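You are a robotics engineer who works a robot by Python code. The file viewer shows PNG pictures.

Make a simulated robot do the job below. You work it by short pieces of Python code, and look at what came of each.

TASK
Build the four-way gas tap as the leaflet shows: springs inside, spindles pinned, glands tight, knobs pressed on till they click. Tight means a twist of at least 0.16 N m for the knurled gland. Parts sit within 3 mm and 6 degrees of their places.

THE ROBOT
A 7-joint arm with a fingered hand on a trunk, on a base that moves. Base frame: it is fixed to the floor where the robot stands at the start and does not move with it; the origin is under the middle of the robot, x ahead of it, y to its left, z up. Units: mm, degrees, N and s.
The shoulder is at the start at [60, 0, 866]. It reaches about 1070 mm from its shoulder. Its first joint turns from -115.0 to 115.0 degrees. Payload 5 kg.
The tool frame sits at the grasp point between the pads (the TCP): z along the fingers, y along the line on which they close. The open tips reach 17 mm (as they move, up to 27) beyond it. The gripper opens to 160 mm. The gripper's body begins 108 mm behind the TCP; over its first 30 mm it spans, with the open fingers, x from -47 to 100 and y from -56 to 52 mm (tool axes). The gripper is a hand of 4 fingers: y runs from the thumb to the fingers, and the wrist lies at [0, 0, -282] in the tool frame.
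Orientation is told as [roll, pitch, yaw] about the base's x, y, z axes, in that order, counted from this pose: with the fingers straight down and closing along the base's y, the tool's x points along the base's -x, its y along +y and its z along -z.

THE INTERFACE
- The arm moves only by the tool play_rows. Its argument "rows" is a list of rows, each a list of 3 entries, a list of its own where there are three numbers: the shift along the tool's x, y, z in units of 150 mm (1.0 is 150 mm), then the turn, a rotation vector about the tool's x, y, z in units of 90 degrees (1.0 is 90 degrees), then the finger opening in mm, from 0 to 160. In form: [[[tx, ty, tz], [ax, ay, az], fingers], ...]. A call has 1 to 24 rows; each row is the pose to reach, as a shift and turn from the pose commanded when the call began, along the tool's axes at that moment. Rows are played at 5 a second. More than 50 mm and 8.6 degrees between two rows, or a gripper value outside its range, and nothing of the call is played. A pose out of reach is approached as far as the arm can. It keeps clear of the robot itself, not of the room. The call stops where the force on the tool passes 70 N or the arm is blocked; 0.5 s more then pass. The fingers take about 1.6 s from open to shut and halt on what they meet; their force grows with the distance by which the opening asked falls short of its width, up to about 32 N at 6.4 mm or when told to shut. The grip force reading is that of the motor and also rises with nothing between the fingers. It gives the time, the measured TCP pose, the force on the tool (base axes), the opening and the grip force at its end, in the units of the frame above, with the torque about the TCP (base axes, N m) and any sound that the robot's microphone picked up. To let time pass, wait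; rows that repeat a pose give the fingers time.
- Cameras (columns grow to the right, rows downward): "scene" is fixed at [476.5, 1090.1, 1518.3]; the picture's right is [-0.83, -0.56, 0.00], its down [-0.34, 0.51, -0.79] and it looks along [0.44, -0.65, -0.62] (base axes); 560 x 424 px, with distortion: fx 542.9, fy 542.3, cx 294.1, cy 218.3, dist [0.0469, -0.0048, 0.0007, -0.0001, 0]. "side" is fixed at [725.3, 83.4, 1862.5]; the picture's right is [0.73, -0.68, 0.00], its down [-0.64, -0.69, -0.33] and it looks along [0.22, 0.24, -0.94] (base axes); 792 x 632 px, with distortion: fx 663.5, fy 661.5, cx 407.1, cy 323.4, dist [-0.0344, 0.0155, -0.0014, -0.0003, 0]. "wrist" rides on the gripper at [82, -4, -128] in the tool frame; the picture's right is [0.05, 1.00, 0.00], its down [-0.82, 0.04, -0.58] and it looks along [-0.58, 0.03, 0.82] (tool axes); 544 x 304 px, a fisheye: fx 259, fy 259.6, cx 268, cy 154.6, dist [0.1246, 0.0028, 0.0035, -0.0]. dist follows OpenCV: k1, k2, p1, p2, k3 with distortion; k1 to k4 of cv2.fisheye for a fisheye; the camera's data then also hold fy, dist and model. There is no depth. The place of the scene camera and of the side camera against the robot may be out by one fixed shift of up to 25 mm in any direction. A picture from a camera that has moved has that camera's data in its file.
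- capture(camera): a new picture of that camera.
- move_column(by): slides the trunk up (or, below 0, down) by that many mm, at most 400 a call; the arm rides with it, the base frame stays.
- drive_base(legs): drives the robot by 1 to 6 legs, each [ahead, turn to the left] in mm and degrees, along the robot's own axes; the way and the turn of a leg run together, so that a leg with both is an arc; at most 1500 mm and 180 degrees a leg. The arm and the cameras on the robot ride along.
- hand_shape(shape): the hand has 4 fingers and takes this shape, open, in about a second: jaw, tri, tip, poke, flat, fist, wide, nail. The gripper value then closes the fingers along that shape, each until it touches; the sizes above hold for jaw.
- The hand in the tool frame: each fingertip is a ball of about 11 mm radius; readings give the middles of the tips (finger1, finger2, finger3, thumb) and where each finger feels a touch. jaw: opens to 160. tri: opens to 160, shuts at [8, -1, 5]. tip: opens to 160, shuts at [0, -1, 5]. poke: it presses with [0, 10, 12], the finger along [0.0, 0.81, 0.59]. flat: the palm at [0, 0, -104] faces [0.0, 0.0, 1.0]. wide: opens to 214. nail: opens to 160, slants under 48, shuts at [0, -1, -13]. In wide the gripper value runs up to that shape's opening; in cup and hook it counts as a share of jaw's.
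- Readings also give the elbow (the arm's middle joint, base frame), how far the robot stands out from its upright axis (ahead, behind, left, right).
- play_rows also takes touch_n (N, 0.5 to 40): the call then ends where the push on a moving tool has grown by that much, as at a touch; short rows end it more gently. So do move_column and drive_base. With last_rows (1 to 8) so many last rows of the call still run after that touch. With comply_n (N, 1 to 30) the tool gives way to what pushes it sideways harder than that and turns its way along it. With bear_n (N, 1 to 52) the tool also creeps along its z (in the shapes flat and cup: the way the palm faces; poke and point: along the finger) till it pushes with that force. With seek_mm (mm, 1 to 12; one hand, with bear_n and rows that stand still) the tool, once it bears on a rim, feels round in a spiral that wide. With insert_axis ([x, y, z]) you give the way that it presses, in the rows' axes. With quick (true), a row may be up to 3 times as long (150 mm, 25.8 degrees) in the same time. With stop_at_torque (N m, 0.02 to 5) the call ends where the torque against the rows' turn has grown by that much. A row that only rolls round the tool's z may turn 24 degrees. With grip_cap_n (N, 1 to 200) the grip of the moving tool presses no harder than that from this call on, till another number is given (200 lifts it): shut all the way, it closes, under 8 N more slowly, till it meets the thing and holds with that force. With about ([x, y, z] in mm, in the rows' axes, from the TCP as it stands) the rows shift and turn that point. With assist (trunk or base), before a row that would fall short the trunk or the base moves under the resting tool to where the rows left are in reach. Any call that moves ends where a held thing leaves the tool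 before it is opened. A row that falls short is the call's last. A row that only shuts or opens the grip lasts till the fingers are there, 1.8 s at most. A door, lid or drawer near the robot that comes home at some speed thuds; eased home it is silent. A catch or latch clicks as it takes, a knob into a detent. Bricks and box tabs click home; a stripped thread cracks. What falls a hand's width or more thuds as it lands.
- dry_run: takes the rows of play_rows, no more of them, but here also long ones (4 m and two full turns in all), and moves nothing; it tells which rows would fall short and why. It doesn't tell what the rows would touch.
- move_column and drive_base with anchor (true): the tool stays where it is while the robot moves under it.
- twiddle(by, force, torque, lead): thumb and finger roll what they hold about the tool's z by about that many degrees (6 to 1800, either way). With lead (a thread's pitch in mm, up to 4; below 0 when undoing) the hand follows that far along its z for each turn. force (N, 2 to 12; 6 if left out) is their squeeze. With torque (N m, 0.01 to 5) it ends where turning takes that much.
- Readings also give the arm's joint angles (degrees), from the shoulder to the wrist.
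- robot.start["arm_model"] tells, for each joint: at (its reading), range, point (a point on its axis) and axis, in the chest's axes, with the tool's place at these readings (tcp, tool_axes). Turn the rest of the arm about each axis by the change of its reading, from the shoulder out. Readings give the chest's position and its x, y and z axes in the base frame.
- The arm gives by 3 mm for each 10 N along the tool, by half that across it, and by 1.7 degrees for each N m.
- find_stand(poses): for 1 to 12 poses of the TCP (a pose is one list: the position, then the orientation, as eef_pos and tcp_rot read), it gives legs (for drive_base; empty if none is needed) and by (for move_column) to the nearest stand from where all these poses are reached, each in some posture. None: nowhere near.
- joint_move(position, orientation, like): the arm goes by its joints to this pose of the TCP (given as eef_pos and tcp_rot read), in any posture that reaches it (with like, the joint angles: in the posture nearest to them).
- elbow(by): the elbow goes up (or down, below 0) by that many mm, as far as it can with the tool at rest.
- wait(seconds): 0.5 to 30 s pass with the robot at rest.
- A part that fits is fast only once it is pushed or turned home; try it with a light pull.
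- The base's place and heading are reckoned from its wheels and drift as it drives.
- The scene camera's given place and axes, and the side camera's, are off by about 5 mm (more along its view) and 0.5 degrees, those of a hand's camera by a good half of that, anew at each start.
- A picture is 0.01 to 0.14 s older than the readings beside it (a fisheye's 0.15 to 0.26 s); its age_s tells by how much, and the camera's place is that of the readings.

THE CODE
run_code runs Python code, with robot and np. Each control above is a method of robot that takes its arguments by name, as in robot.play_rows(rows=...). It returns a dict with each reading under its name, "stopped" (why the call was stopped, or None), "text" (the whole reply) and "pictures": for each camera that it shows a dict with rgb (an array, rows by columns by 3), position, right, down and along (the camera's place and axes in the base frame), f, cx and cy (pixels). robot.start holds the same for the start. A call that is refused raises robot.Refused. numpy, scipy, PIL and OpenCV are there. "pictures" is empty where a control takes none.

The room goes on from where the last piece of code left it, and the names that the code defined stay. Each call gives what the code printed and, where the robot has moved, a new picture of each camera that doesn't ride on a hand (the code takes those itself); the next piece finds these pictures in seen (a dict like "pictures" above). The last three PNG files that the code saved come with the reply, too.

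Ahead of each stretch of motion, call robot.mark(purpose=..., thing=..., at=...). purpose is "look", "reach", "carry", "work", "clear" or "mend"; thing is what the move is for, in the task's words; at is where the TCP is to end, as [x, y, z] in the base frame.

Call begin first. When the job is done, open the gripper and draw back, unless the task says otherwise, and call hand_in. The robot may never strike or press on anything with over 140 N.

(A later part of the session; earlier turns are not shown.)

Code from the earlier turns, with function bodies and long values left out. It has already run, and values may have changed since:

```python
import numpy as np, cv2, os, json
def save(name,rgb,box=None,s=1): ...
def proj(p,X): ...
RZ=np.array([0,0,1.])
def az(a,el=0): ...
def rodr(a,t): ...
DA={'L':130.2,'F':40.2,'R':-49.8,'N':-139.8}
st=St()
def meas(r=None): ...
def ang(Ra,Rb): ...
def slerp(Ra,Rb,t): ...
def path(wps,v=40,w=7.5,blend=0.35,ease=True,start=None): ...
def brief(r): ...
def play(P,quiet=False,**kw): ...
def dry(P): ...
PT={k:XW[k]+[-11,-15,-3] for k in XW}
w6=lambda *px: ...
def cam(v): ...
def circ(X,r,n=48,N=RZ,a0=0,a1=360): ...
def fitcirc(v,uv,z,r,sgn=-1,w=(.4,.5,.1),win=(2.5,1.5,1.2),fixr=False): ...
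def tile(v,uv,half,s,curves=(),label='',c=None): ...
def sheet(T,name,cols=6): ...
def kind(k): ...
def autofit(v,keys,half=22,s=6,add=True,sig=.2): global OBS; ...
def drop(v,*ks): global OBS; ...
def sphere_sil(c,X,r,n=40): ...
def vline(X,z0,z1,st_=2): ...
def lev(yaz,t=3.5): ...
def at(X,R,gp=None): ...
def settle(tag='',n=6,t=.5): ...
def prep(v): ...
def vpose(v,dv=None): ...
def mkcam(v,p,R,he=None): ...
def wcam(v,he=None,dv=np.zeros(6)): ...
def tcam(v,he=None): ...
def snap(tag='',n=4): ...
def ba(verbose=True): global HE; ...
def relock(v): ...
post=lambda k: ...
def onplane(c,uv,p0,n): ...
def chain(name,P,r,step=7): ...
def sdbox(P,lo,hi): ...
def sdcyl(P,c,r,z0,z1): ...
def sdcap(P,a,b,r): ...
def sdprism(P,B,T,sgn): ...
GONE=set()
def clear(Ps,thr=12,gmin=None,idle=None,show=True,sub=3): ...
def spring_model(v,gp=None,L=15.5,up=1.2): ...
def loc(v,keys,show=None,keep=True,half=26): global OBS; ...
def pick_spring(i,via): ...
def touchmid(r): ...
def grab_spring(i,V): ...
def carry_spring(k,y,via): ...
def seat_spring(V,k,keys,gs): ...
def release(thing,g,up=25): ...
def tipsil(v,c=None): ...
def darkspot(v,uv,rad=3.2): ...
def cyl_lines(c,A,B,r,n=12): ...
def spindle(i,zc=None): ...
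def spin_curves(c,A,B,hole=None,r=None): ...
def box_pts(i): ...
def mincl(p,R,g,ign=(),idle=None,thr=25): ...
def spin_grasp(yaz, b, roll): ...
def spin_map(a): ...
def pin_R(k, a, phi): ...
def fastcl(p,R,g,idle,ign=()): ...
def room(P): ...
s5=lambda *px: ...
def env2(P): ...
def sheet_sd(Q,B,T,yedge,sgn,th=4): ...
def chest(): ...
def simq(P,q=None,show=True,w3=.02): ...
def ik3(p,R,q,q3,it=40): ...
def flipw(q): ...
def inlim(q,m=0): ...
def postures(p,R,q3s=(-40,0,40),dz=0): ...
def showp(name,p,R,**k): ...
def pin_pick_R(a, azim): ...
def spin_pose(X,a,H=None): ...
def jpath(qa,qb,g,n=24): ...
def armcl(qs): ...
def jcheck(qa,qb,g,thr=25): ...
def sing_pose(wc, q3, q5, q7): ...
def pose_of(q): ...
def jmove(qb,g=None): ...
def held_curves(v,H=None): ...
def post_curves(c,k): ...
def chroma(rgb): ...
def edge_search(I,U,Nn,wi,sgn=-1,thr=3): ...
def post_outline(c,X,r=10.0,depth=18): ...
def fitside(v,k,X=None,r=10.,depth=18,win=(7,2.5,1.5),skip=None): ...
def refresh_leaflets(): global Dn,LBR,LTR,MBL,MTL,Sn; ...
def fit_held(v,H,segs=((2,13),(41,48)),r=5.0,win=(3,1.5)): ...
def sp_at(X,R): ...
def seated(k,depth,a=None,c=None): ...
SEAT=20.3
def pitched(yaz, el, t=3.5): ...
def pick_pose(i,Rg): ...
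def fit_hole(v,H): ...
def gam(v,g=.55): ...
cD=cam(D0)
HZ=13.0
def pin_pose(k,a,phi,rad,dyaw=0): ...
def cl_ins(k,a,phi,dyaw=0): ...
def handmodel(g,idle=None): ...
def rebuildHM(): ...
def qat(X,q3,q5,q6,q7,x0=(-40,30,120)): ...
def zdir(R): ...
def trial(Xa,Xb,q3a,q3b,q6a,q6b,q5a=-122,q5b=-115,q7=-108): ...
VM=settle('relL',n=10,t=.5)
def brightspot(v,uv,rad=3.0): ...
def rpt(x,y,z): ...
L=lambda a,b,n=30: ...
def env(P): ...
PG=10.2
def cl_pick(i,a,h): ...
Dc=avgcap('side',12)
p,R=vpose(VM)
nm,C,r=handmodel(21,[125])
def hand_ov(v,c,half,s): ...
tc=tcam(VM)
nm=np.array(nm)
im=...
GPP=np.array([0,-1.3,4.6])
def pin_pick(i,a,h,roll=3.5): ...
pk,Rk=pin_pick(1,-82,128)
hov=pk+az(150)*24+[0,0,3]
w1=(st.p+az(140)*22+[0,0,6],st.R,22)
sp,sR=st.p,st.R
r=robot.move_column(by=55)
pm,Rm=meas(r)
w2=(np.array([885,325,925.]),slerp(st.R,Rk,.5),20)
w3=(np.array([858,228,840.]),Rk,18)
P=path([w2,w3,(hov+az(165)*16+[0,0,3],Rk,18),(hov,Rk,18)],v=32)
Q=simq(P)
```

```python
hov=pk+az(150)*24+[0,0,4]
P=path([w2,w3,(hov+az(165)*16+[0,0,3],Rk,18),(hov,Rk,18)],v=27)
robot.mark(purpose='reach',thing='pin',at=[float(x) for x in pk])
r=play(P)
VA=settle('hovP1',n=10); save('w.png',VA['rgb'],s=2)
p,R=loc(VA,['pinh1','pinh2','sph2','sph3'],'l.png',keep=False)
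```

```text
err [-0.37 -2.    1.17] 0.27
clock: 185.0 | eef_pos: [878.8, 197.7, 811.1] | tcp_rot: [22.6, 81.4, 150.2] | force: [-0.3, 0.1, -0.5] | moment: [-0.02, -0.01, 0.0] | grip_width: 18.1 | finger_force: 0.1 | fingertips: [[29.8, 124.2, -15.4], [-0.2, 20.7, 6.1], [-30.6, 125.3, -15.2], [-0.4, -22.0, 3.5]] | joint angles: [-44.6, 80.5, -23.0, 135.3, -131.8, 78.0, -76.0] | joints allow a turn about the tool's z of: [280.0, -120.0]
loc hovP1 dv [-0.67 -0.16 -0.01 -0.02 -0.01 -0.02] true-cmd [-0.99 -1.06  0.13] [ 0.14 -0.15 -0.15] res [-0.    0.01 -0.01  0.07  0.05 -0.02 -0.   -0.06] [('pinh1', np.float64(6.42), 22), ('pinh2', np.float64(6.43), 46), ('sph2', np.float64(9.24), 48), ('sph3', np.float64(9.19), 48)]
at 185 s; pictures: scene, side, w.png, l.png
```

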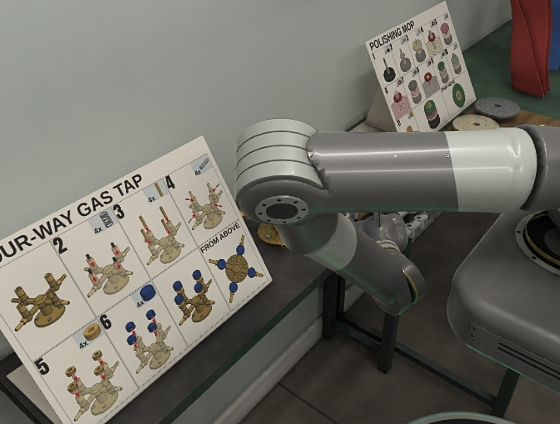

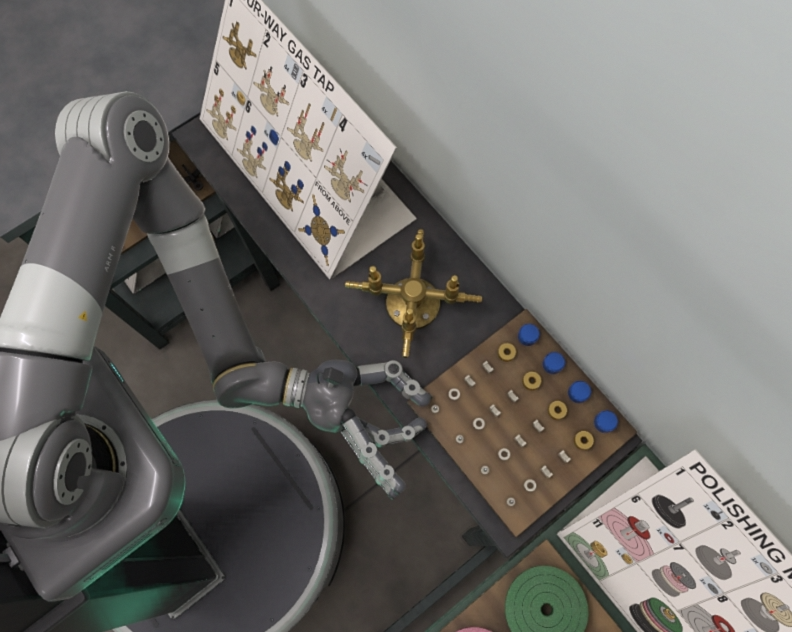

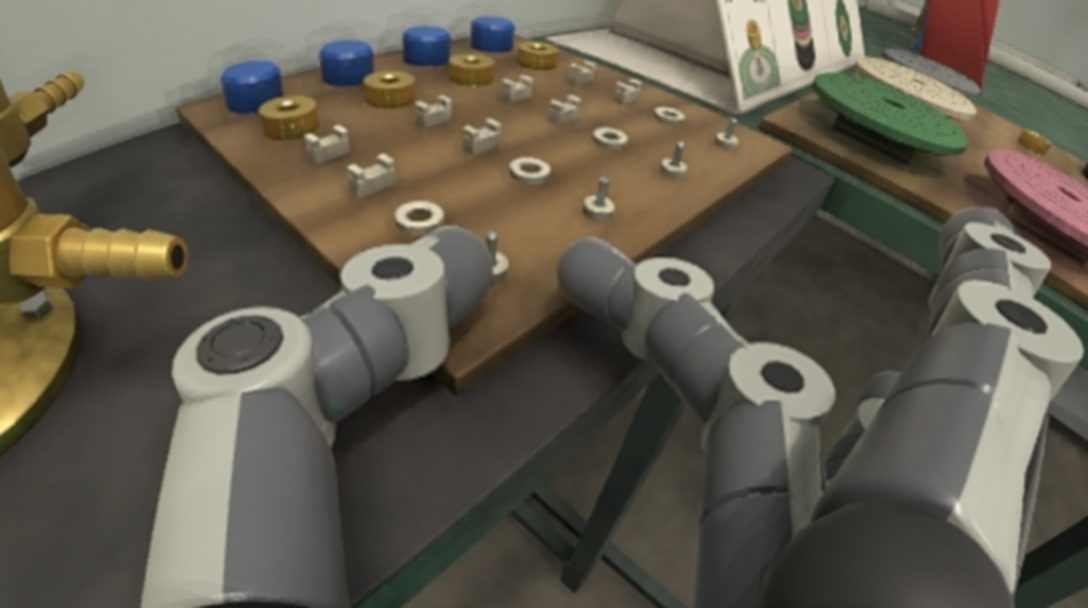

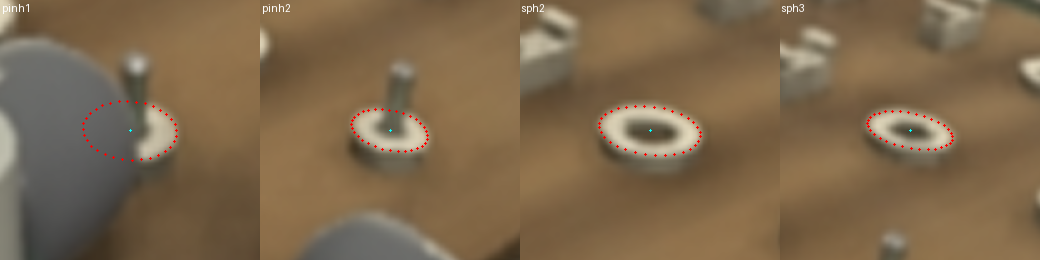

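```python
pg=pk+[.5,.6,-.1]
P=path([(pg+az(135)*9+[0,0,1],Rk,17),(pg,Rk,15)],v=5)
r=play(P,touch_n=3)
VB=settle('atP1',n=10)
p,R=loc(VB,['pinh1','sph1','pinh2','sph2','sph3'],'l.png',keep=False)
q=PT['pinh1']; print('pin top in tool',R.T@(q+[0,0,12]-p),'pinch pt',R.T@(q+[0,0,PG]-p))
tc=cam(VB)
def pin_curves(c,A,B,r=2.): 
    a=(B-A)/np.linalg.norm(B-A); return [cyl_lines(c,A,B,r,8),np.r_[circ(A,r,12,a),circ(B,r,12,a)]]
u0=proj(tc,q+[0,0,6])[0]
sheet([tile(VB,u0,30,9,pin_curves(tc,q,q+[0,0,12])+[circ(q,6.3,24)]+[np.concatenate(tipsil(VB))],c=tc),tile(gam(VB),u0,30,9,[],c=tc)],'t.png',2); brief(st.r)
```

```text
err [ 0.64  0.8  -0.23] 0.24
clock: 187.2 | eef_pos: [901.1, 189.1, 805.6] | tcp_rot: [22.6, 81.3, 150.2] | force: [-0.1, -0.2, -0.2] | moment: [-0.04, 0.0, 0.0] | grip_width: 14.5 | finger_force: 0.1 | fingertips: [[29.8, 124.2, -15.4], [-0.6, 18.1, 5.9], [-30.6, 125.3, -15.2], [-0.5, -20.4, 3.6]] | joint angles: [-42.6, 80.6, -25.0, 132.4, -133.4, 76.6, -77.4] | joints allow a turn about the tool's z of: [280.0, -120.0]
loc atP1 dv [ 0.07 -1.07  0.81 -0.02  0.01 -0.01] true-cmd [-0.04  0.09  0.12] [ 0.17 -0.11 -0.07] res [ 0.01 -0.2  -0.03  0.25 -0.05  0.06  0.06 -0.12  0.04 -0.  ] [('pinh1', np.float64(6.39), 44), ('sph1', np.float64(9.12), 20), ('pinh2', np.float64(6.41), 45), ('sph2', np.float64(9.24), 48), ('sph3', np.float64(9.3), 48)]
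pin top in tool [ 1.75 -0.41  4.61] pinch pt [-0.03 -0.51  4.87]
clock: 187.7 | eef_pos: [901.0, 189.3, 805.6] | tcp_rot: [22.5, 81.3, 150.2] | force: [0.6, -0.2, 0.6] | mean force: [-0.05, -0.19, 0.02] | moment: [0.02, 0.03, -0.04] | grip_width: 14.5 | finger_force: 0.1 | fingertips: [[29.8, 124.2, -15.4], [-0.6, 18.1, 5.9], [-30.6, 125.3, -15.2], [-0.5, -20.4, 3.6]] | joint angles: [-42.6, 80.6, -25.0, 132.4, -133.4, 76.6, -77.3]
at 188 s; pictures: scene, side, l.png, t.png
```

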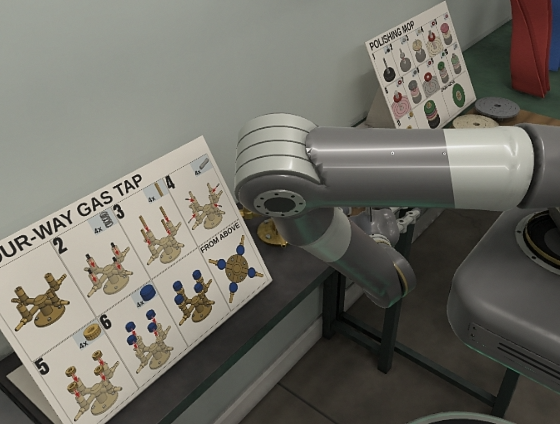

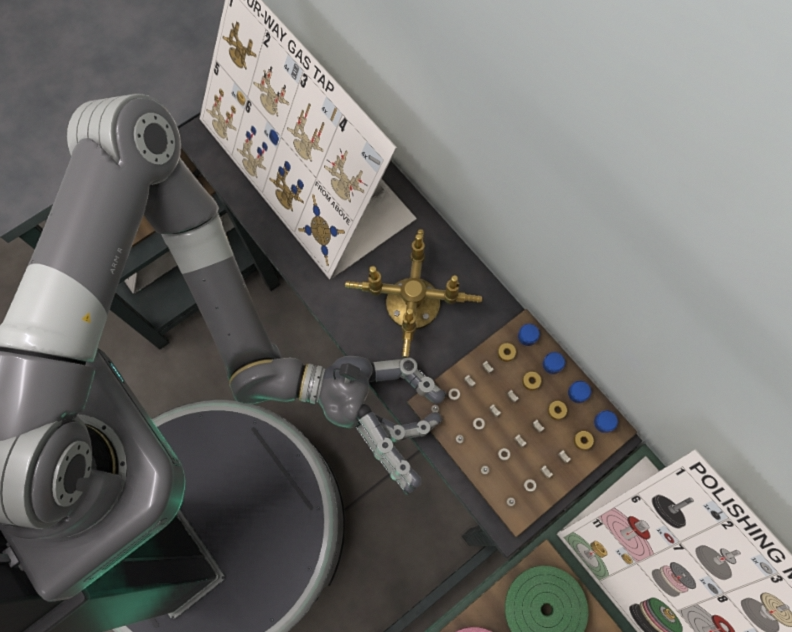

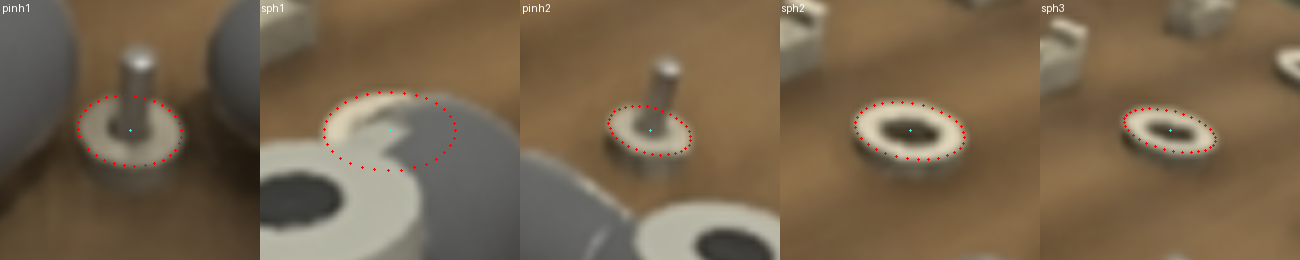

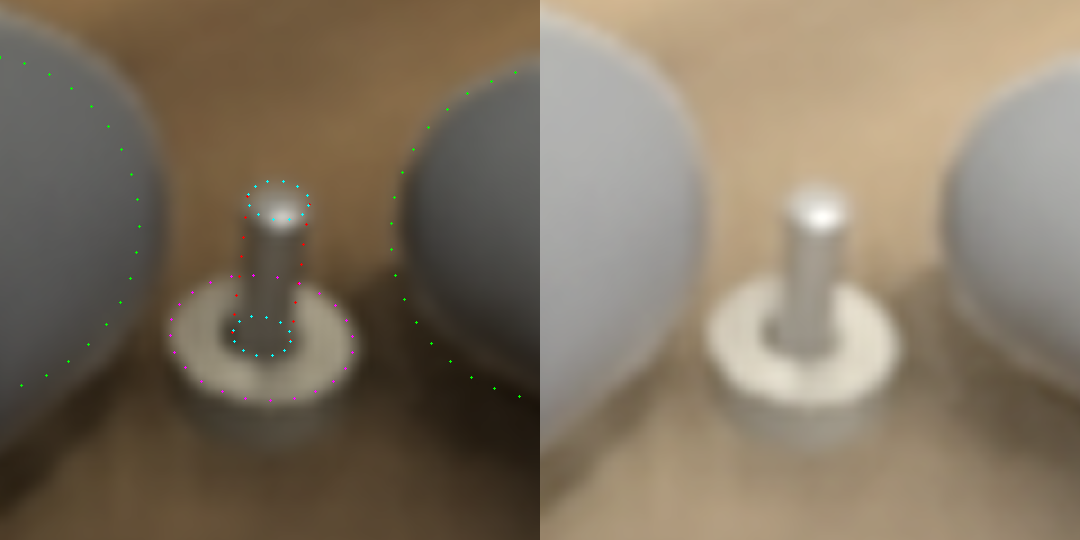

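```python
r=play([(st.p+[0,0,-.4],st.R,9),(st.p+[0,0,-.4],st.R,0),(st.p+[0,0,-.4],st.R,0)],grip_cap_n=7.5)
VC=settle('gripP1',n=10)
p,R=loc(VC,['pinh1','pinh2','sph2','sph3'],None,keep=False)
print('pin top in tool',R.T@(q+[0,0,12]-p),'pinch pt',R.T@(q+[0,0,PG]-p))
tc=cam(VC); u0=proj(tc,q+[0,0,6])[0]
sheet([tile(VC,u0,30,9,pin_curves(tc,q,q+[0,0,12])+[circ(q,6.3,24)]+[np.concatenate(tipsil(VC))],c=tc),tile(gam(VC),u0,30,9,[],c=tc)],'t.png',2); brief(st.r)
```

```text
err [-0.26  0.5  -0.23] 0.22
clock: 189.4 | eef_pos: [900.2, 188.8, 805.2] | tcp_rot: [22.4, 81.2, 150.2] | force: [0.4, 0.2, -0.1] | mean force: [0.58, 0.62, 0.43] | moment: [-0.01, 0.0, 0.03] | grip_width: 2.4 | finger_force: 3.4 | fingertips: [[29.6, 116.4, -7.7], [-0.1, 10.0, 5.9], [-30.5, 115.4, -8.7], [-0.7, -12.4, 3.6]] | touch: [-, [-0.2, 1.5, 4.9], -, [-3.2, -4.2, 5.2]] | joint angles: [-42.6, 80.8, -24.9, 132.3, -133.3, 76.6, -77.3] | joints allow a turn about the tool's z of: [280.0, -120.0]
loc gripP1 dv [ 0.33 -0.74  0.75  0.04  0.   -0.16] true-cmd [ 0.44  0.48 -0.22] [ 0.25 -0.11 -0.25] res [-0.17 -1.45  0.1   0.31  0.1   0.08 -0.   -0.04] [('pinh1', np.float64(5.34), 28), ('pinh2', np.float64(6.41), 45), ('sph2', np.float64(9.27), 48), ('sph3', np.float64(9.33), 48)]
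pin top in tool [2.46 0.23 4.53] pinch pt [0.68 0.12 4.78]
clock: 189.9 | eef_pos: [900.1, 188.8, 805.2] | tcp_rot: [22.4, 81.2, 150.2] | force: [0.5, 0.9, 0.6] | mean force: [0.53, 0.78, 0.33] | moment: [-0.01, -0.02, 0.02] | grip_width: 1.3 | finger_force: 3.7 | fingertips: [[30.4, 109.4, -3.8], [-0.1, 10.0, 5.9], [-29.8, 109.9, -3.0], [-0.7, -12.4, 3.6]] | touch: [-, [0.3, 2.7, 4.5], -, [-2.4, -4.3, 4.8]] | joint angles: [-42.6, 80.8, -24.9, 132.3, -133.3, 76.6, -77.3]
at 190 s; pictures: scene, side, t.png
```

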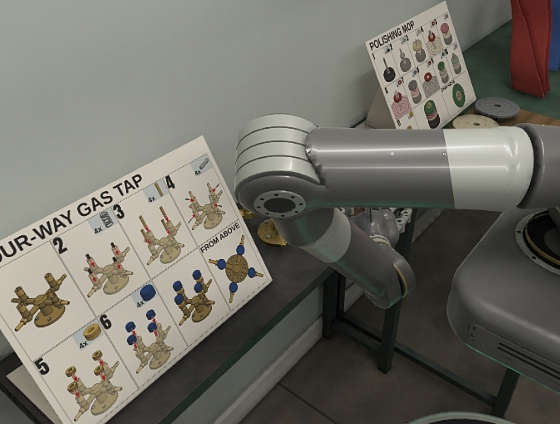

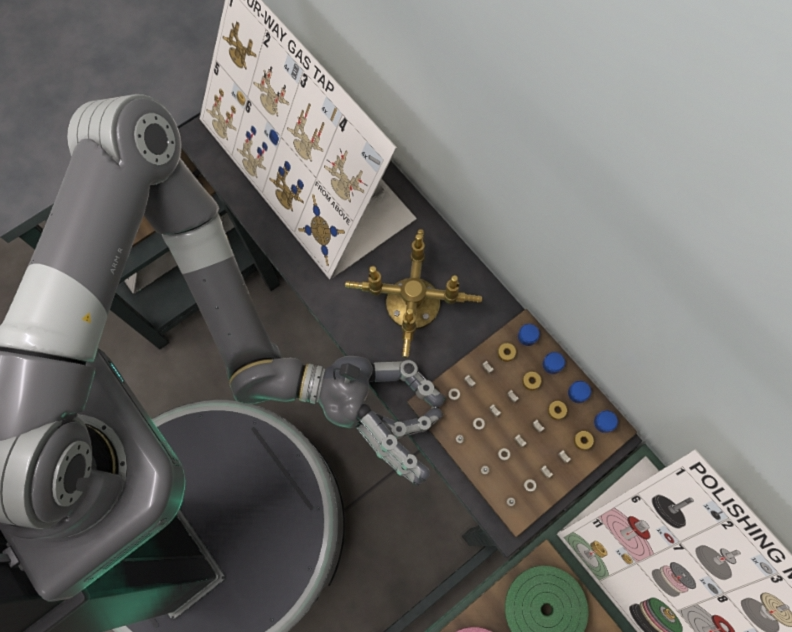

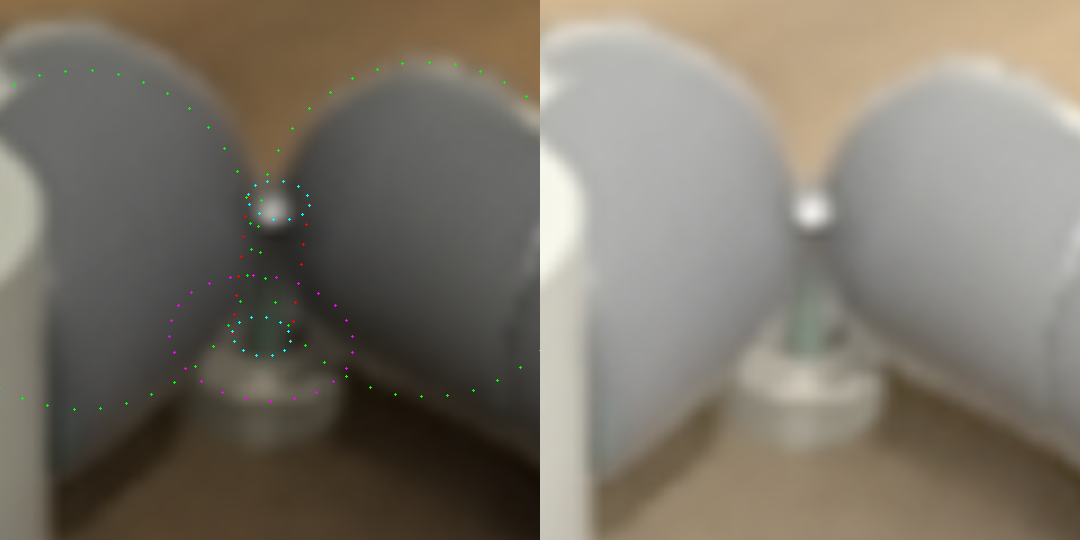

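```python
_env2=env
def env(P):
    E=_env2(P); h=PT['hub']
    for k in 'LFRN':
        p=post(k); d=az(DA[k]); z=[0,0,-45.3]
        E['noz'+k]=np.minimum(sdcap(P,np.r_[h[:2],p[2]-45.3],p+z+d*14,8.5),sdcap(P,p+z,p+z+d*45,5.7))
    return E
GONE.add('pin1')
P=[(st.p+[0,0,3],st.R,0),(st.p+[0,0,7.5],st.R,0)]+path([(st.p+az(190)*22+[0,0,12],st.R,0),(st.p+az(215)*38+[0,0,45],st.R,0)],v=14,start=(st.p+[0,0,7.5],st.R,0))
clear(P,thr=14,gmin=3,idle=[90]); print(len(P),dry(P))
HP={'tip':np.array([-16.0,-.9,7.2]),'dir':Rk.T@-RZ}; print(HP)
def pin_Rh(k,phi,dyaw=0,H=None):
    # orientation that points the held pin inward at post k
    H=H or HP; d=-az(DA[k]+dyaw); t=H['dir']/np.linalg.norm(H['dir']); y=np.array([0,1.,0]); y=y-t*(y@t); y/=np.linalg.norm(y)
    sg=1 if t[0]>0 else -1; yw=az(DA[k]+dyaw+90*sg)
    R=np.stack([d,yw,np.cross(d,yw)],1)@np.stack([t,y,np.cross(t,y)],1).T
    return rodr(yw if False else d,np.radians(-phi*sg))@R
for phi in(-20,-15,-10,-5,0,5,10,15,20):
    R=pin_Rh('R',phi); o=[]
    for rad,idle in((17.5,90),(29,90),(17.5,125),(26,125)):
        o.append(fastcl(at(post('R')-[0,0,HZ]+az(DA['R'])*rad,R,GPP),R,4,idle,ign=[('tip','postR')]))
    print(phi,round(np.degrees(np.arcsin(R[2,1])),1),zdir(R),min(o))
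```

```text
clear: tipT-cup1 0.9@0, tipF-cup1 1.9@0, thumb-board 2.8@0, thumb-nozN 4.0@1, tipT-board 4.3@0, idle-table 4.4@0, tipF-board 6.2@0, thumb-table 8.5@0, fing-board 8.7@0, body-table 10.0@0, tipT-table 10.0@0, tipF-table 11.8@0, fing-table 13.1@0
8 every row is in reach
fingertips at the last pose, as now bent (base frame): [[784.0, 100.0, 887.0], [865.0, 155.0, 850.0], [777.0, 103.0, 828.0], [882.0, 171.0, 849.0]]
{'tip': array([-16. ,  -0.9,   7.2]), 'dir': array([-0.99, -0.06,  0.14])}
-20 -20.0 [243.  69.] (6.2, 'thumb-postR')
-15 -15.0 [249.  73.] (6.6, 'cam-wall')
-10 -10.0 [261.  78.] (-1.1, 'cam-wall')
-5 -5.0 [281.  81.] (-8.8, 'cam-wall')
0 0.0 [314.  82.] (-16.6, 'cam-wall')
5 5.0 [345.  80.] (-24.3, 'cam-wall')
10 10.0 [ 3. 77.] (-32.2, 'wrist-wall')
15 15.0 [13. 73.] (-49.4, 'wrist-wall')
20 20.0 [18. 68.] (-66.3, 'wrist-wall')
at 190 s; pictures: scene, side
```

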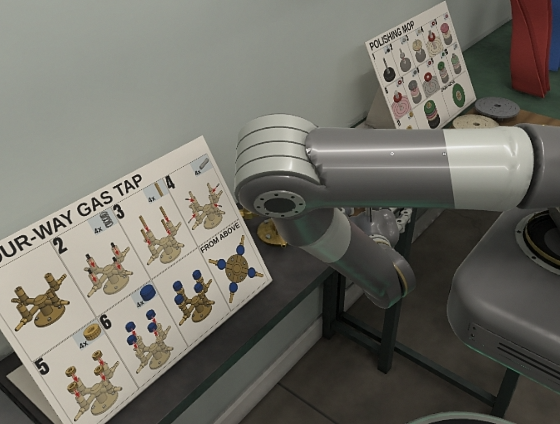

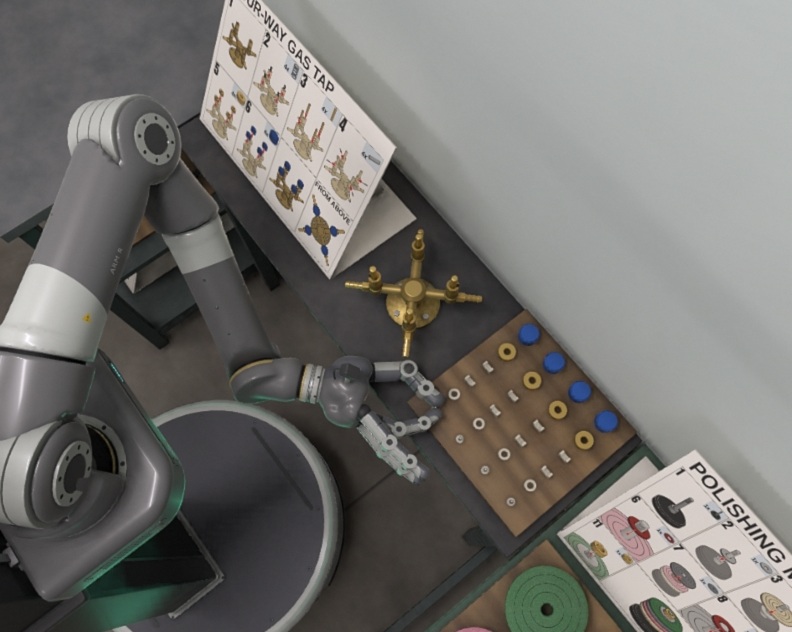

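```python
robot.mark(purpose='carry',thing='pin',at=[float(x) for x in post('R')-[0,0,HZ]+az(DA['R'])*17])
r=play(P,grip_cap_n=12)
VD=settle('liftP1',n=12)
tc=tcam(VD); A=HP['tip']; B=A-HP['dir']*17.5
u0=proj(tc,(A+B)/2)[0]
sheet([tile(VD,u0,22,12,pin_curves(tc,A,B),c=tc),tile(gam(VD),u0,22,12,[],c=tc)],'t.png',2); brief(st.r); save('w.png',VD['rgb'],s=2)
```

```text
err [-0.63 -1.3  -1.03] 0.21
clock: 192.0 | eef_pos: [868.7, 165.2, 849.4] | tcp_rot: [22.5, 81.2, 150.2] | force: [0.2, 0.3, -0.5] | moment: [0.04, 0.01, -0.02] | grip_width: 1.8 | finger_force: 5.5 | fingertips: [[30.3, 98.8, 2.9], [-0.1, 10.0, 5.9], [-30.2, 98.2, 2.3], [-0.7, -12.4, 3.6]] | touch: [-, [-0.4, 2.4, 5.2], -, [0.9, -1.6, 3.9]] | joint angles: [-42.9, 77.7, -28.1, 141.2, -139.8, 78.2, -71.2] | joints allow a turn about the tool's z of: [270.0, -130.0]
clock: 192.6 | eef_pos: [868.8, 165.2, 849.4] | tcp_rot: [22.5, 81.2, 150.2] | force: [-0.2, 0.6, -0.4] | mean force: [0.18, 0.1, -0.23] | moment: [0.02, -0.02, -0.03] | grip_width: 1.8 | finger_force: 5.7 | fingertips: [[30.3, 98.8, 2.9], [-0.1, 10.0, 5.9], [-30.2, 98.2, 2.3], [-0.7, -12.4, 3.6]] | touch: [-, [-0.1, 2.1, 5.0], -, [0.0, -1.2, 4.3]] | joint angles: [-42.9, 77.8, -28.1, 141.1, -139.7, 78.2, -71.3]
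at 193 s; pictures: scene, side, t.png, w.png
```

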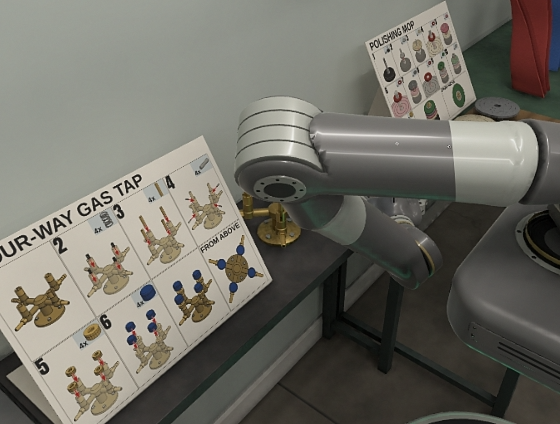

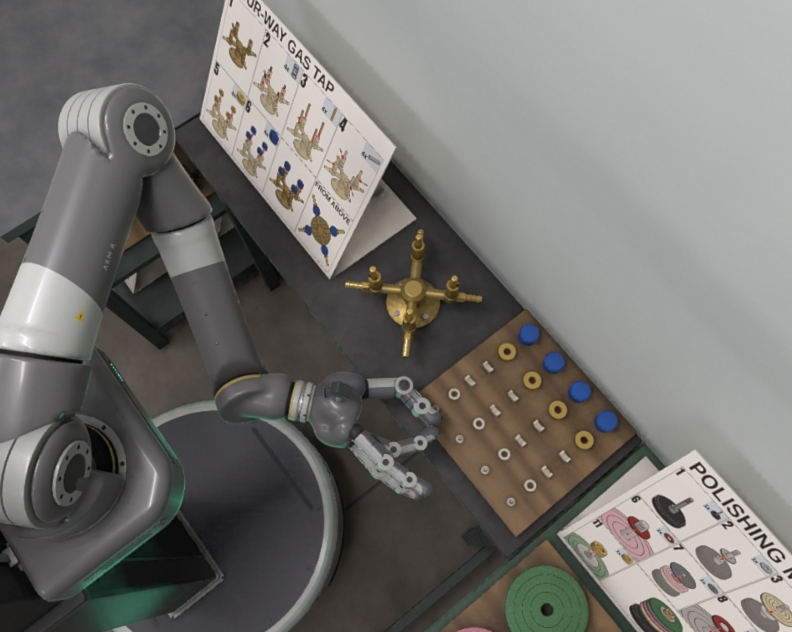

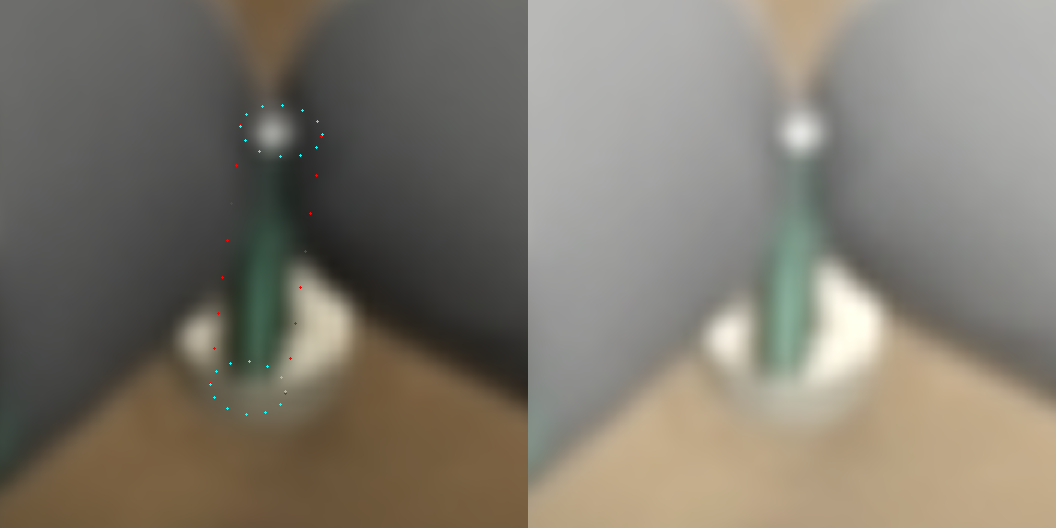

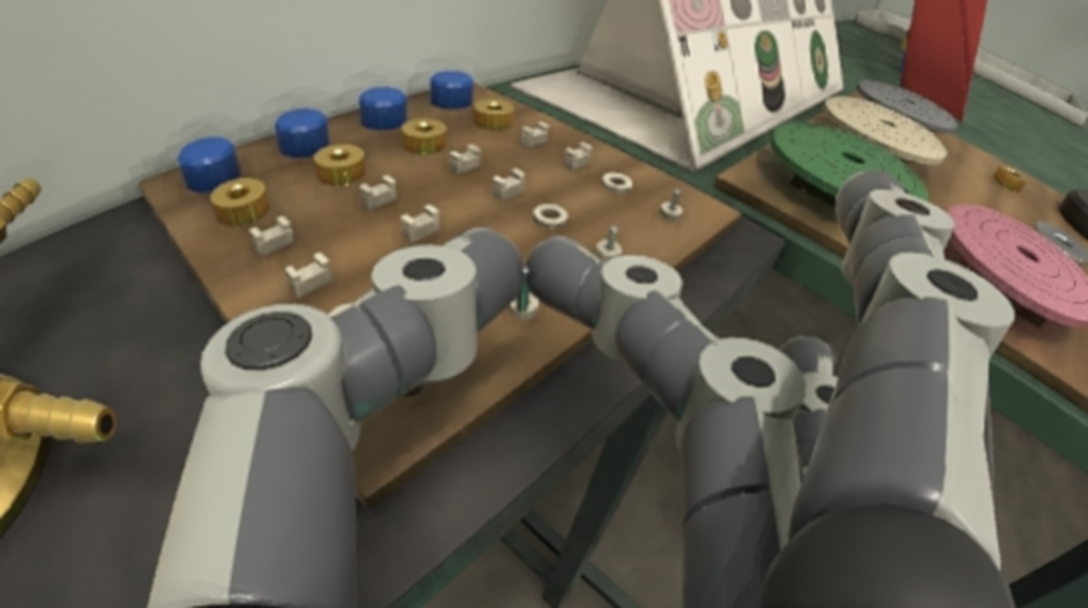

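```python
HP={'tip':np.array([-14.3,-.8,6.9]),'dir':np.array([-.99,-.01,.14])}
RR=pin_Rh('R',-19)
def pin_at(k,rad,R,dz=0,dl=0,H=None,dyaw=0):
    # TCP that puts the pin's tip at radius rad, hole height (+dz), dl sideways (to the left seen from outside is +)
    H=H or HP; d=az(DA[k]+dyaw); return post(k)-[0,0,HZ-dz]+d*rad+np.cross(RZ,d)*dl-R@H['tip']
pR=pin_at('R',14,RR); showp('R',pR,RR,q3s=(-45,-30,-15))
def cross(Xa,Xb,q3,q5,q7a,q7b,q6a,q6b,pre,g=0,post_=None):
    qa=qat(Xa,q3,q5,q6a,q7a); qb=qat(Xb,q3,q5,q6b,q7b); pa,Ra=pose_of(qa); pb,Rb=pose_of(qb)
    print('---',np.round(qa),zdir(Ra),'y el',round(np.degrees(np.arcsin(Ra[2,1]))),np.round(qb),zdir(Rb),round(np.degrees(np.arcsin(Rb[2,1]))),round(ang(st.R,Ra)))
    P=path([(p,slerp(st.R,Ra,t),g) for p,t in pre]+[(pa,Ra,g)]); clear(P,thr=28,gmin=3); print(len(P),dry(P)[:90])
    jcheck(qa,qb,max(g,3),thr=30); return qa,qb,P
for Xa,Xb in(((965,150,915),(1020,200,935)),((990,150,925),(1030,205,940))):
  for q5,q7 in((-135,-85),(-135,-100)):
    qa,qb,P=cross(Xa,Xb,-30,q5,q7,q7+15,32,-28,[(st.p+[25,-15,30],.3)]); print(round(ang(pose_of(qb)[1],RR)))
```

```text
R [-14,52,-45,96,44,75,53] [-14,52,-45,96,-94,-75,-86] [-4,46,-30,96,36,65,61] [-4,46,-30,96,-109,-65,-83] [7,43,-15,96,27,58,71] [7,43,-15,96,-122,-58,-79]
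--- [ -21.   33.  -30.  134. -135.   32.  -85.] [123.  40.] y el -13 [  -8.   28.  -30.  115. -135.  -28.  -70.] [163.  70.] -15 39
clear: 
7 every row is in reach
fingertips at the last pose, as now bent (base frame): [[879.0, 92.0
clear: 
dev 24 sink 11 len 90 arm {} [[991.0, 165.0, 905.0], [1009.0, 180.0, 905.0], [1020.0, 192.0, 916.0]]
30
--- [ -21.   33.  -30.  134. -135.   32. -100.] [123.  40.] y el -2 [  -8.   28.  -30.  115. -135.  -28.  -85.] [163.  70.] -11 33
clear: 
6 every row is in reach
fingertips at the last pose, as now bent (base frame): [[892.0, 79.0
clear: 
dev 24 sink 11 len 90 arm {} [[991.0, 165.0, 905.0], [1009.0, 180.0, 905.0], [1020.0, 192.0, 916.0]]
26
--- [ -21.   33.  -30.  132. -135.   32.  -85.] [125.  38.] y el -15 [  -9.   28.  -30.  114. -135.  -28.  -70.] [163.  69.] -15 38
clear: 
7 every row is in reach
fingertips at the last pose, as now bent (base frame): [[905.0, 90.0
clear: 
dev 24 sink 12 len 84 arm {} [[1012.0, 166.0, 914.0], [1027.0, 181.0, 914.0], [1033.0, 195.0, 923.0]]
30
--- [ -21.   33.  -30.  132. -135.   32. -100.] [125.  38.] y el -3 [  -9.   28.  -30.  114. -135.  -28.  -85.] [163.  69.] -11 32
clear: 
6 every row is in reach
fingertips at the last pose, as now bent (base frame): [[917.0, 78.0
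clear: 
dev 24 sink 12 len 84 arm {} [[1012.0, 166.0, 914.0], [1027.0, 181.0, 914.0], [1033.0, 195.0, 923.0]]
26
at 193 s; pictures: scene, side
```

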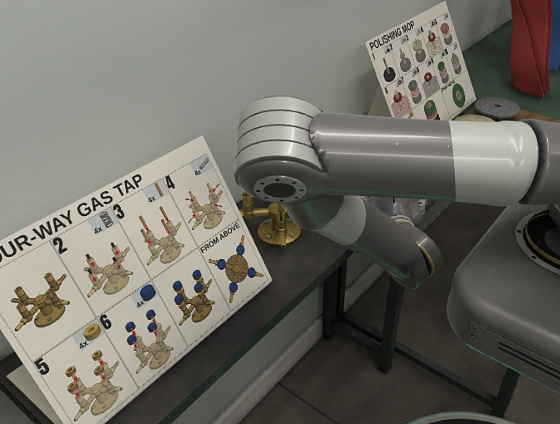

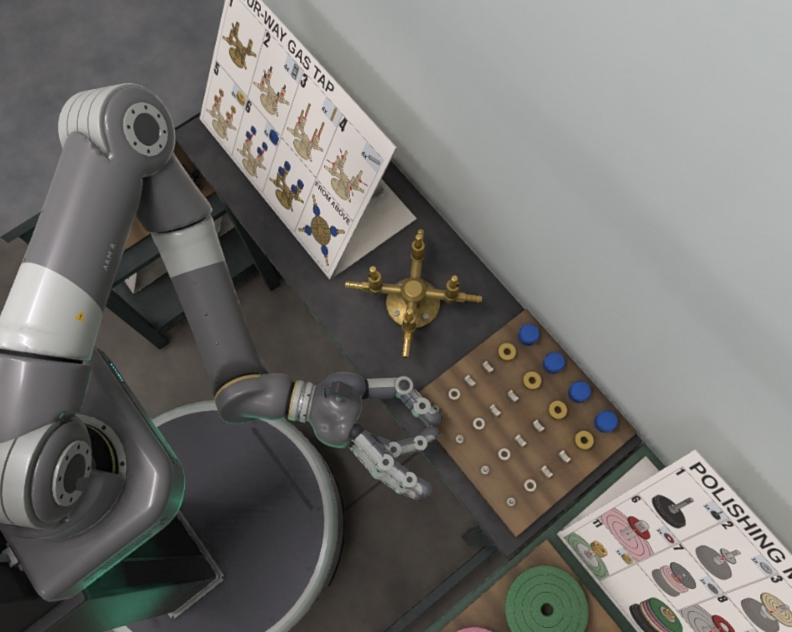

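```python
qa,qb,P=cross((960,155,905),(1020,205,925),-30,-130,-94,-86,32,-30,[(st.p+[22,-8,22],.3)])
r=play(P)
o=jcheck(np.array(r['joint angles'],float),qb,3,thr=30)
if not r['stopped'] and (not o or o[0][1][0]>18):
    r=jmove(qb); st.g=0
    P2=path([(pR+az(270)*20+[0,0,10],slerp(st.R,RR,.95),0),(pR,RR,0)],v=22)
    o=clear(P2,thr=18,gmin=3,idle=[90]); d=dry(P2); print(d)
    if not r['stopped'] and 'every row' in d and (not o or o[0][1][0]>5):
        r=play(P2)
        VE=settle('hovRpin',n=12); save('w.png',VE['rgb'],s=2)
```

```text
--- [ -22.   35.  -30.  134. -130.   32.  -94.] [121.  40.] y el -7 [  -8.   29.  -30.  115. -130.  -30.  -86.] [168.  71.] -13 36
clear: 
7 every row is in reach
fingertips at the last pose, as now bent (base frame): [[878.0, 93.0
clear: 
dev 26 sink 14 len 96 arm {} [[987.0, 170.0, 893.0], [1008.0, 185.0, 893.0], [1019.0, 197.0, 904.0]]
err [0.46 0.72 1.01] 0.26
clock: 194.4 | eef_pos: [960.5, 155.7, 906.0] | tcp_rot: [-10.9, 48.9, 106.8] | force: [-0.3, -0.1, -0.8] | moment: [0.03, 0.0, 0.01] | grip_width: 0.0 | finger_force: 5.5 | fingertips: [[30.0, 95.2, 4.4], [-0.1, 10.0, 5.9], [-30.0, 96.1, 4.2], [0.1, -12.1, 4.0]] | touch: [-, [0.3, 1.9, 5.3], -, [-0.4, -2.1, 5.1]] | joint angles: [-31.8, 38.3, -40.4, 133.8, -133.6, 25.3, -83.3] | joints allow a turn about the tool's z of: [340.0, -130.0]
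clear: 
dev 29 sink 20 len 99 arm {} [[979.0, 170.0, 889.0], [997.0, 185.0, 887.0], [1011.0, 197.0, 900.0]]
jmove err [-0.16 -0.41 -0.14] 0.39
clock: 197.1 | eef_pos: [1019.8, 204.5, 924.9] | tcp_rot: [-12.8, 14.4, 124.9] | force: [0.3, 0.0, -0.2] | moment: [0.03, 0.01, 0.0] | grip_width: 1.0 | finger_force: 5.9 | fingertips: [[29.9, 96.1, 4.5], [-0.1, 10.0, 5.9], [-29.4, 96.1, 3.4], [0.4, -13.1, 4.2]] | touch: [-, [0.0, 1.0, 5.2], -, [-0.9, -1.1, 5.6]] | joint angles: [-8.7, 29.3, -30.9, 114.9, -129.8, -30.1, -86.1]
clear: tipT-postR 9.4@5, tipF-postR 9.5@5, tipF-nozR 12.8@5, cam-wall 15.8@5, thumb-postR 16.1@5
every row is in reach
fingertips at the last pose, as now bent (base frame): [[1015.0, 194.0, 836.0], [1056.0, 269.0, 866.0], [974.0, 237.0, 845.0], [1072.0, 283.0, 876.0]]
err [ 0.52 -0.3  -0.57] 0.16
clock: 198.7 | eef_pos: [1063.0, 273.3, 874.7] | tcp_rot: [-19.2, -7.3, 133.3] | force: [0.1, -0.1, -0.1] | moment: [0.0, 0.0, -0.04] | grip_width: 1.0 | finger_force: 5.6 | fingertips: [[29.9, 96.1, 4.5], [-0.1, 10.0, 5.9], [-30.0, 95.2, 3.8], [0.4, -13.1, 4.2]] | touch: [-, [0.0, 2.0, 4.9], -, [0.1, -1.9, 4.8]] | joint angles: [3.7, 43.2, -18.8, 96.1, -118.9, -58.8, -80.4] | joints allow a turn about the tool's z of: [250.0, -110.0]
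at 199 s; pictures: scene, side, w.png
```

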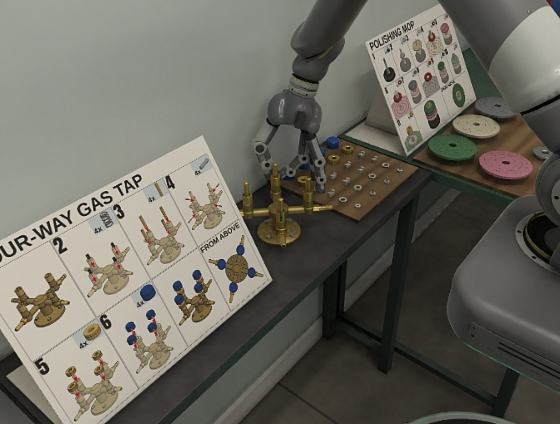

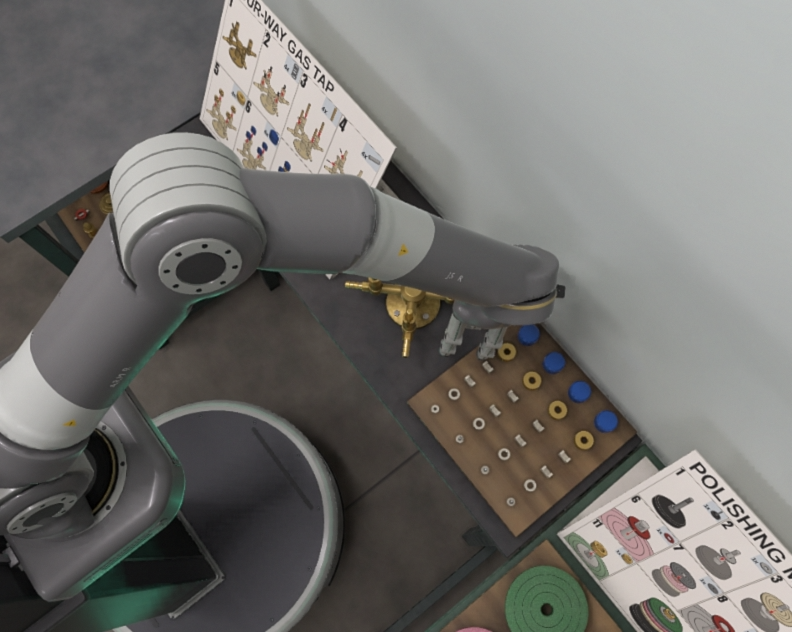

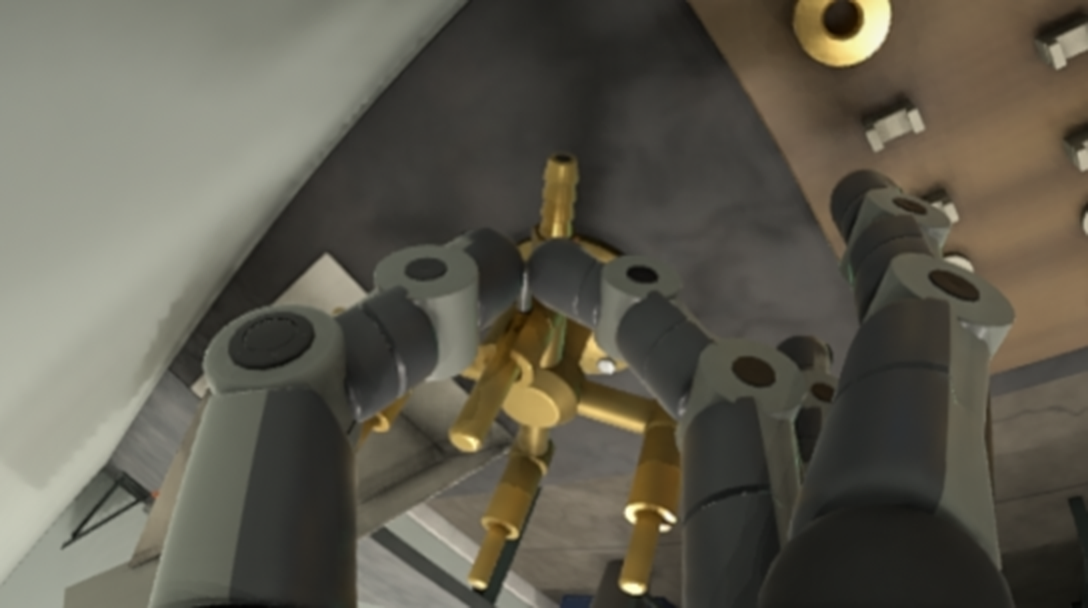

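```python
p,R=loc(VE,['gl1','hub'],'l.png',keep=False)
tc=cam(VE)
def hole_curves(k,dz=0):
    d=az(DA[k]); X=post(k)-[0,0,HZ-dz]; return [circ(X+d*4.6,2.1,12,d)]
def held_pin(v,H=None):
    H=H or HP; p,R=vpose(v); A=p+R@H['tip']; return pin_curves(cam(v),A,A-R@H['dir']/np.linalg.norm(H['dir'])*16)
def pin_rel(v,k,H=None):
    H=H or HP; p,R=vpose(v); e=p+R@H['tip']-(post(k)-[0,0,HZ]); d=az(DA[k]); return np.round([e@d,e@np.cross(RZ,d),e[2]],2)
print(pin_rel(VE,'R'))
u0=proj(tc,post('R')+az(DA['R'])*8-[0,0,HZ-3])[0]
sheet([tile(VE,u0,28,10,[post_curves(tc,'R'),np.concatenate(held_pin(VE))]+hole_curves('R')+[seated('R',SEAT+.7,c=tc)[0]],c=tc),tile(gam(VE),u0,28,10,[],c=tc)],'t.png',2)
```

```text
loc hovRpin dv [-0.52  0.83 -0.08  0.02 -0.    0.04] true-cmd [-0.71  0.15 -0.71] [-0.03 -0.11 -0.05] res [-0.05  0.    0.06  0.03] [('gl1', np.float64(14.43), 30), ('hub', np.float64(14.51), 35)]
[13.43 -0.43 -0.73]
at 199 s; pictures: l.png, t.png
```

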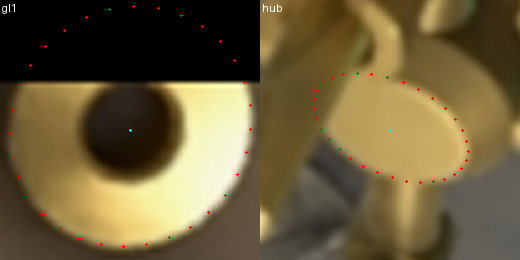

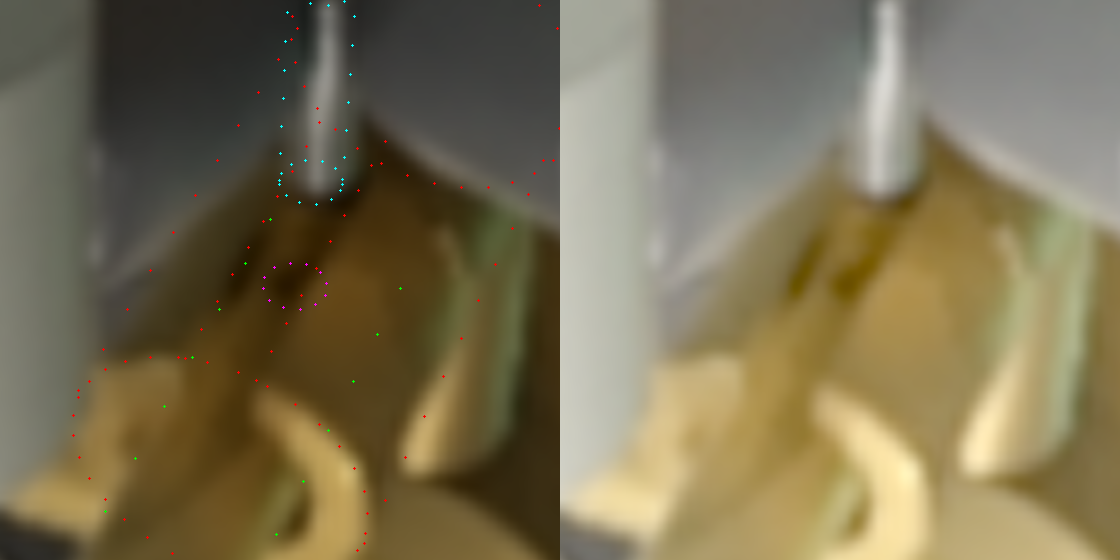

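```python
dR=az(DA['R']); tR=np.cross(RZ,dR)
c0=np.array([0,0,.8])+tR*.3
wps=[(st.p-dR*3+c0,st.R,0),(st.p-dR*12+c0,st.R,0)]
robot.mark(purpose='work',thing='pin',at=[float(x) for x in wps[-1][0]])
P=path(wps,v=1.5,ease=False); P0=P
r=play(P,touch_n=3)
VF=settle('inRpin',n=12)
p,R=loc(VF,['gl1','hub'],None,keep=False); print(pin_rel(VF,'R'))
tc=cam(VF); u0=proj(tc,post('R')+dR*8-[0,0,HZ-3])[0]
sheet([tile(VF,u0,28,10,[post_curves(tc,'R'),np.concatenate(held_pin(VF))]+hole_curves('R')+[seated('R',SEAT+.7,c=tc)[0]],c=tc),tile(gam(VF),u0,28,10,[],c=tc)],'t.png',2); brief(st.r)
```

```text
err [ 0.74 -0.25 -1.17] 0.24
clock: 201.3 | eef_pos: [1055.7, 282.7, 874.9] | tcp_rot: [-19.2, -7.2, 133.3] | force: [1.1, -1.2, 0.4] | moment: [-0.04, -0.01, 0.04] | grip_width: 0.8 | finger_force: 5.3 | fingertips: [[29.9, 97.0, 2.5], [-0.1, 10.0, 5.9], [-30.6, 97.7, 3.5], [0.4, -13.1, 4.2]] | touch: [-, [0.2, 2.7, 4.2], -, [-1.1, -3.5, 4.6]] | joint angles: [2.9, 42.0, -18.8, 98.2, -118.9, -57.6, -81.0] | joints allow a turn about the tool's z of: [250.0, -110.0]
loc inRpin dv [ 0.24 -0.62 -0.15 -0.02 -0.   -0.02] true-cmd [ 0.67 -0.24 -0.52] [-0.12 -0.14 -0.14] res [ 0.02 -0.   -0.01 -0.02] [('gl1', np.float64(14.44), 18), ('hub', np.float64(14.27), 39)]
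[2.63 0.7  0.23]
clock: 201.8 | eef_pos: [1055.6, 282.8, 875.0] | tcp_rot: [-19.2, -7.2, 133.3] | force: [1.1, -1.5, -0.1] | mean force: [1.2, -1.62, -0.12] | moment: [0.01, 0.01, -0.02] | grip_width: 0.8 | finger_force: 6.3 | fingertips: [[29.9, 97.0, 2.5], [-0.1, 10.0, 5.9], [-30.6, 97.7, 3.5], [0.4, -13.1, 4.2]] | touch: [-, [-0.5, 1.9, 4.7], -, [-0.8, -2.9, 5.5]] | joint angles: [2.9, 42.0, -18.8, 98.2, -118.9, -57.6, -81.0]
at 202 s; pictures: scene, side, t.png
```

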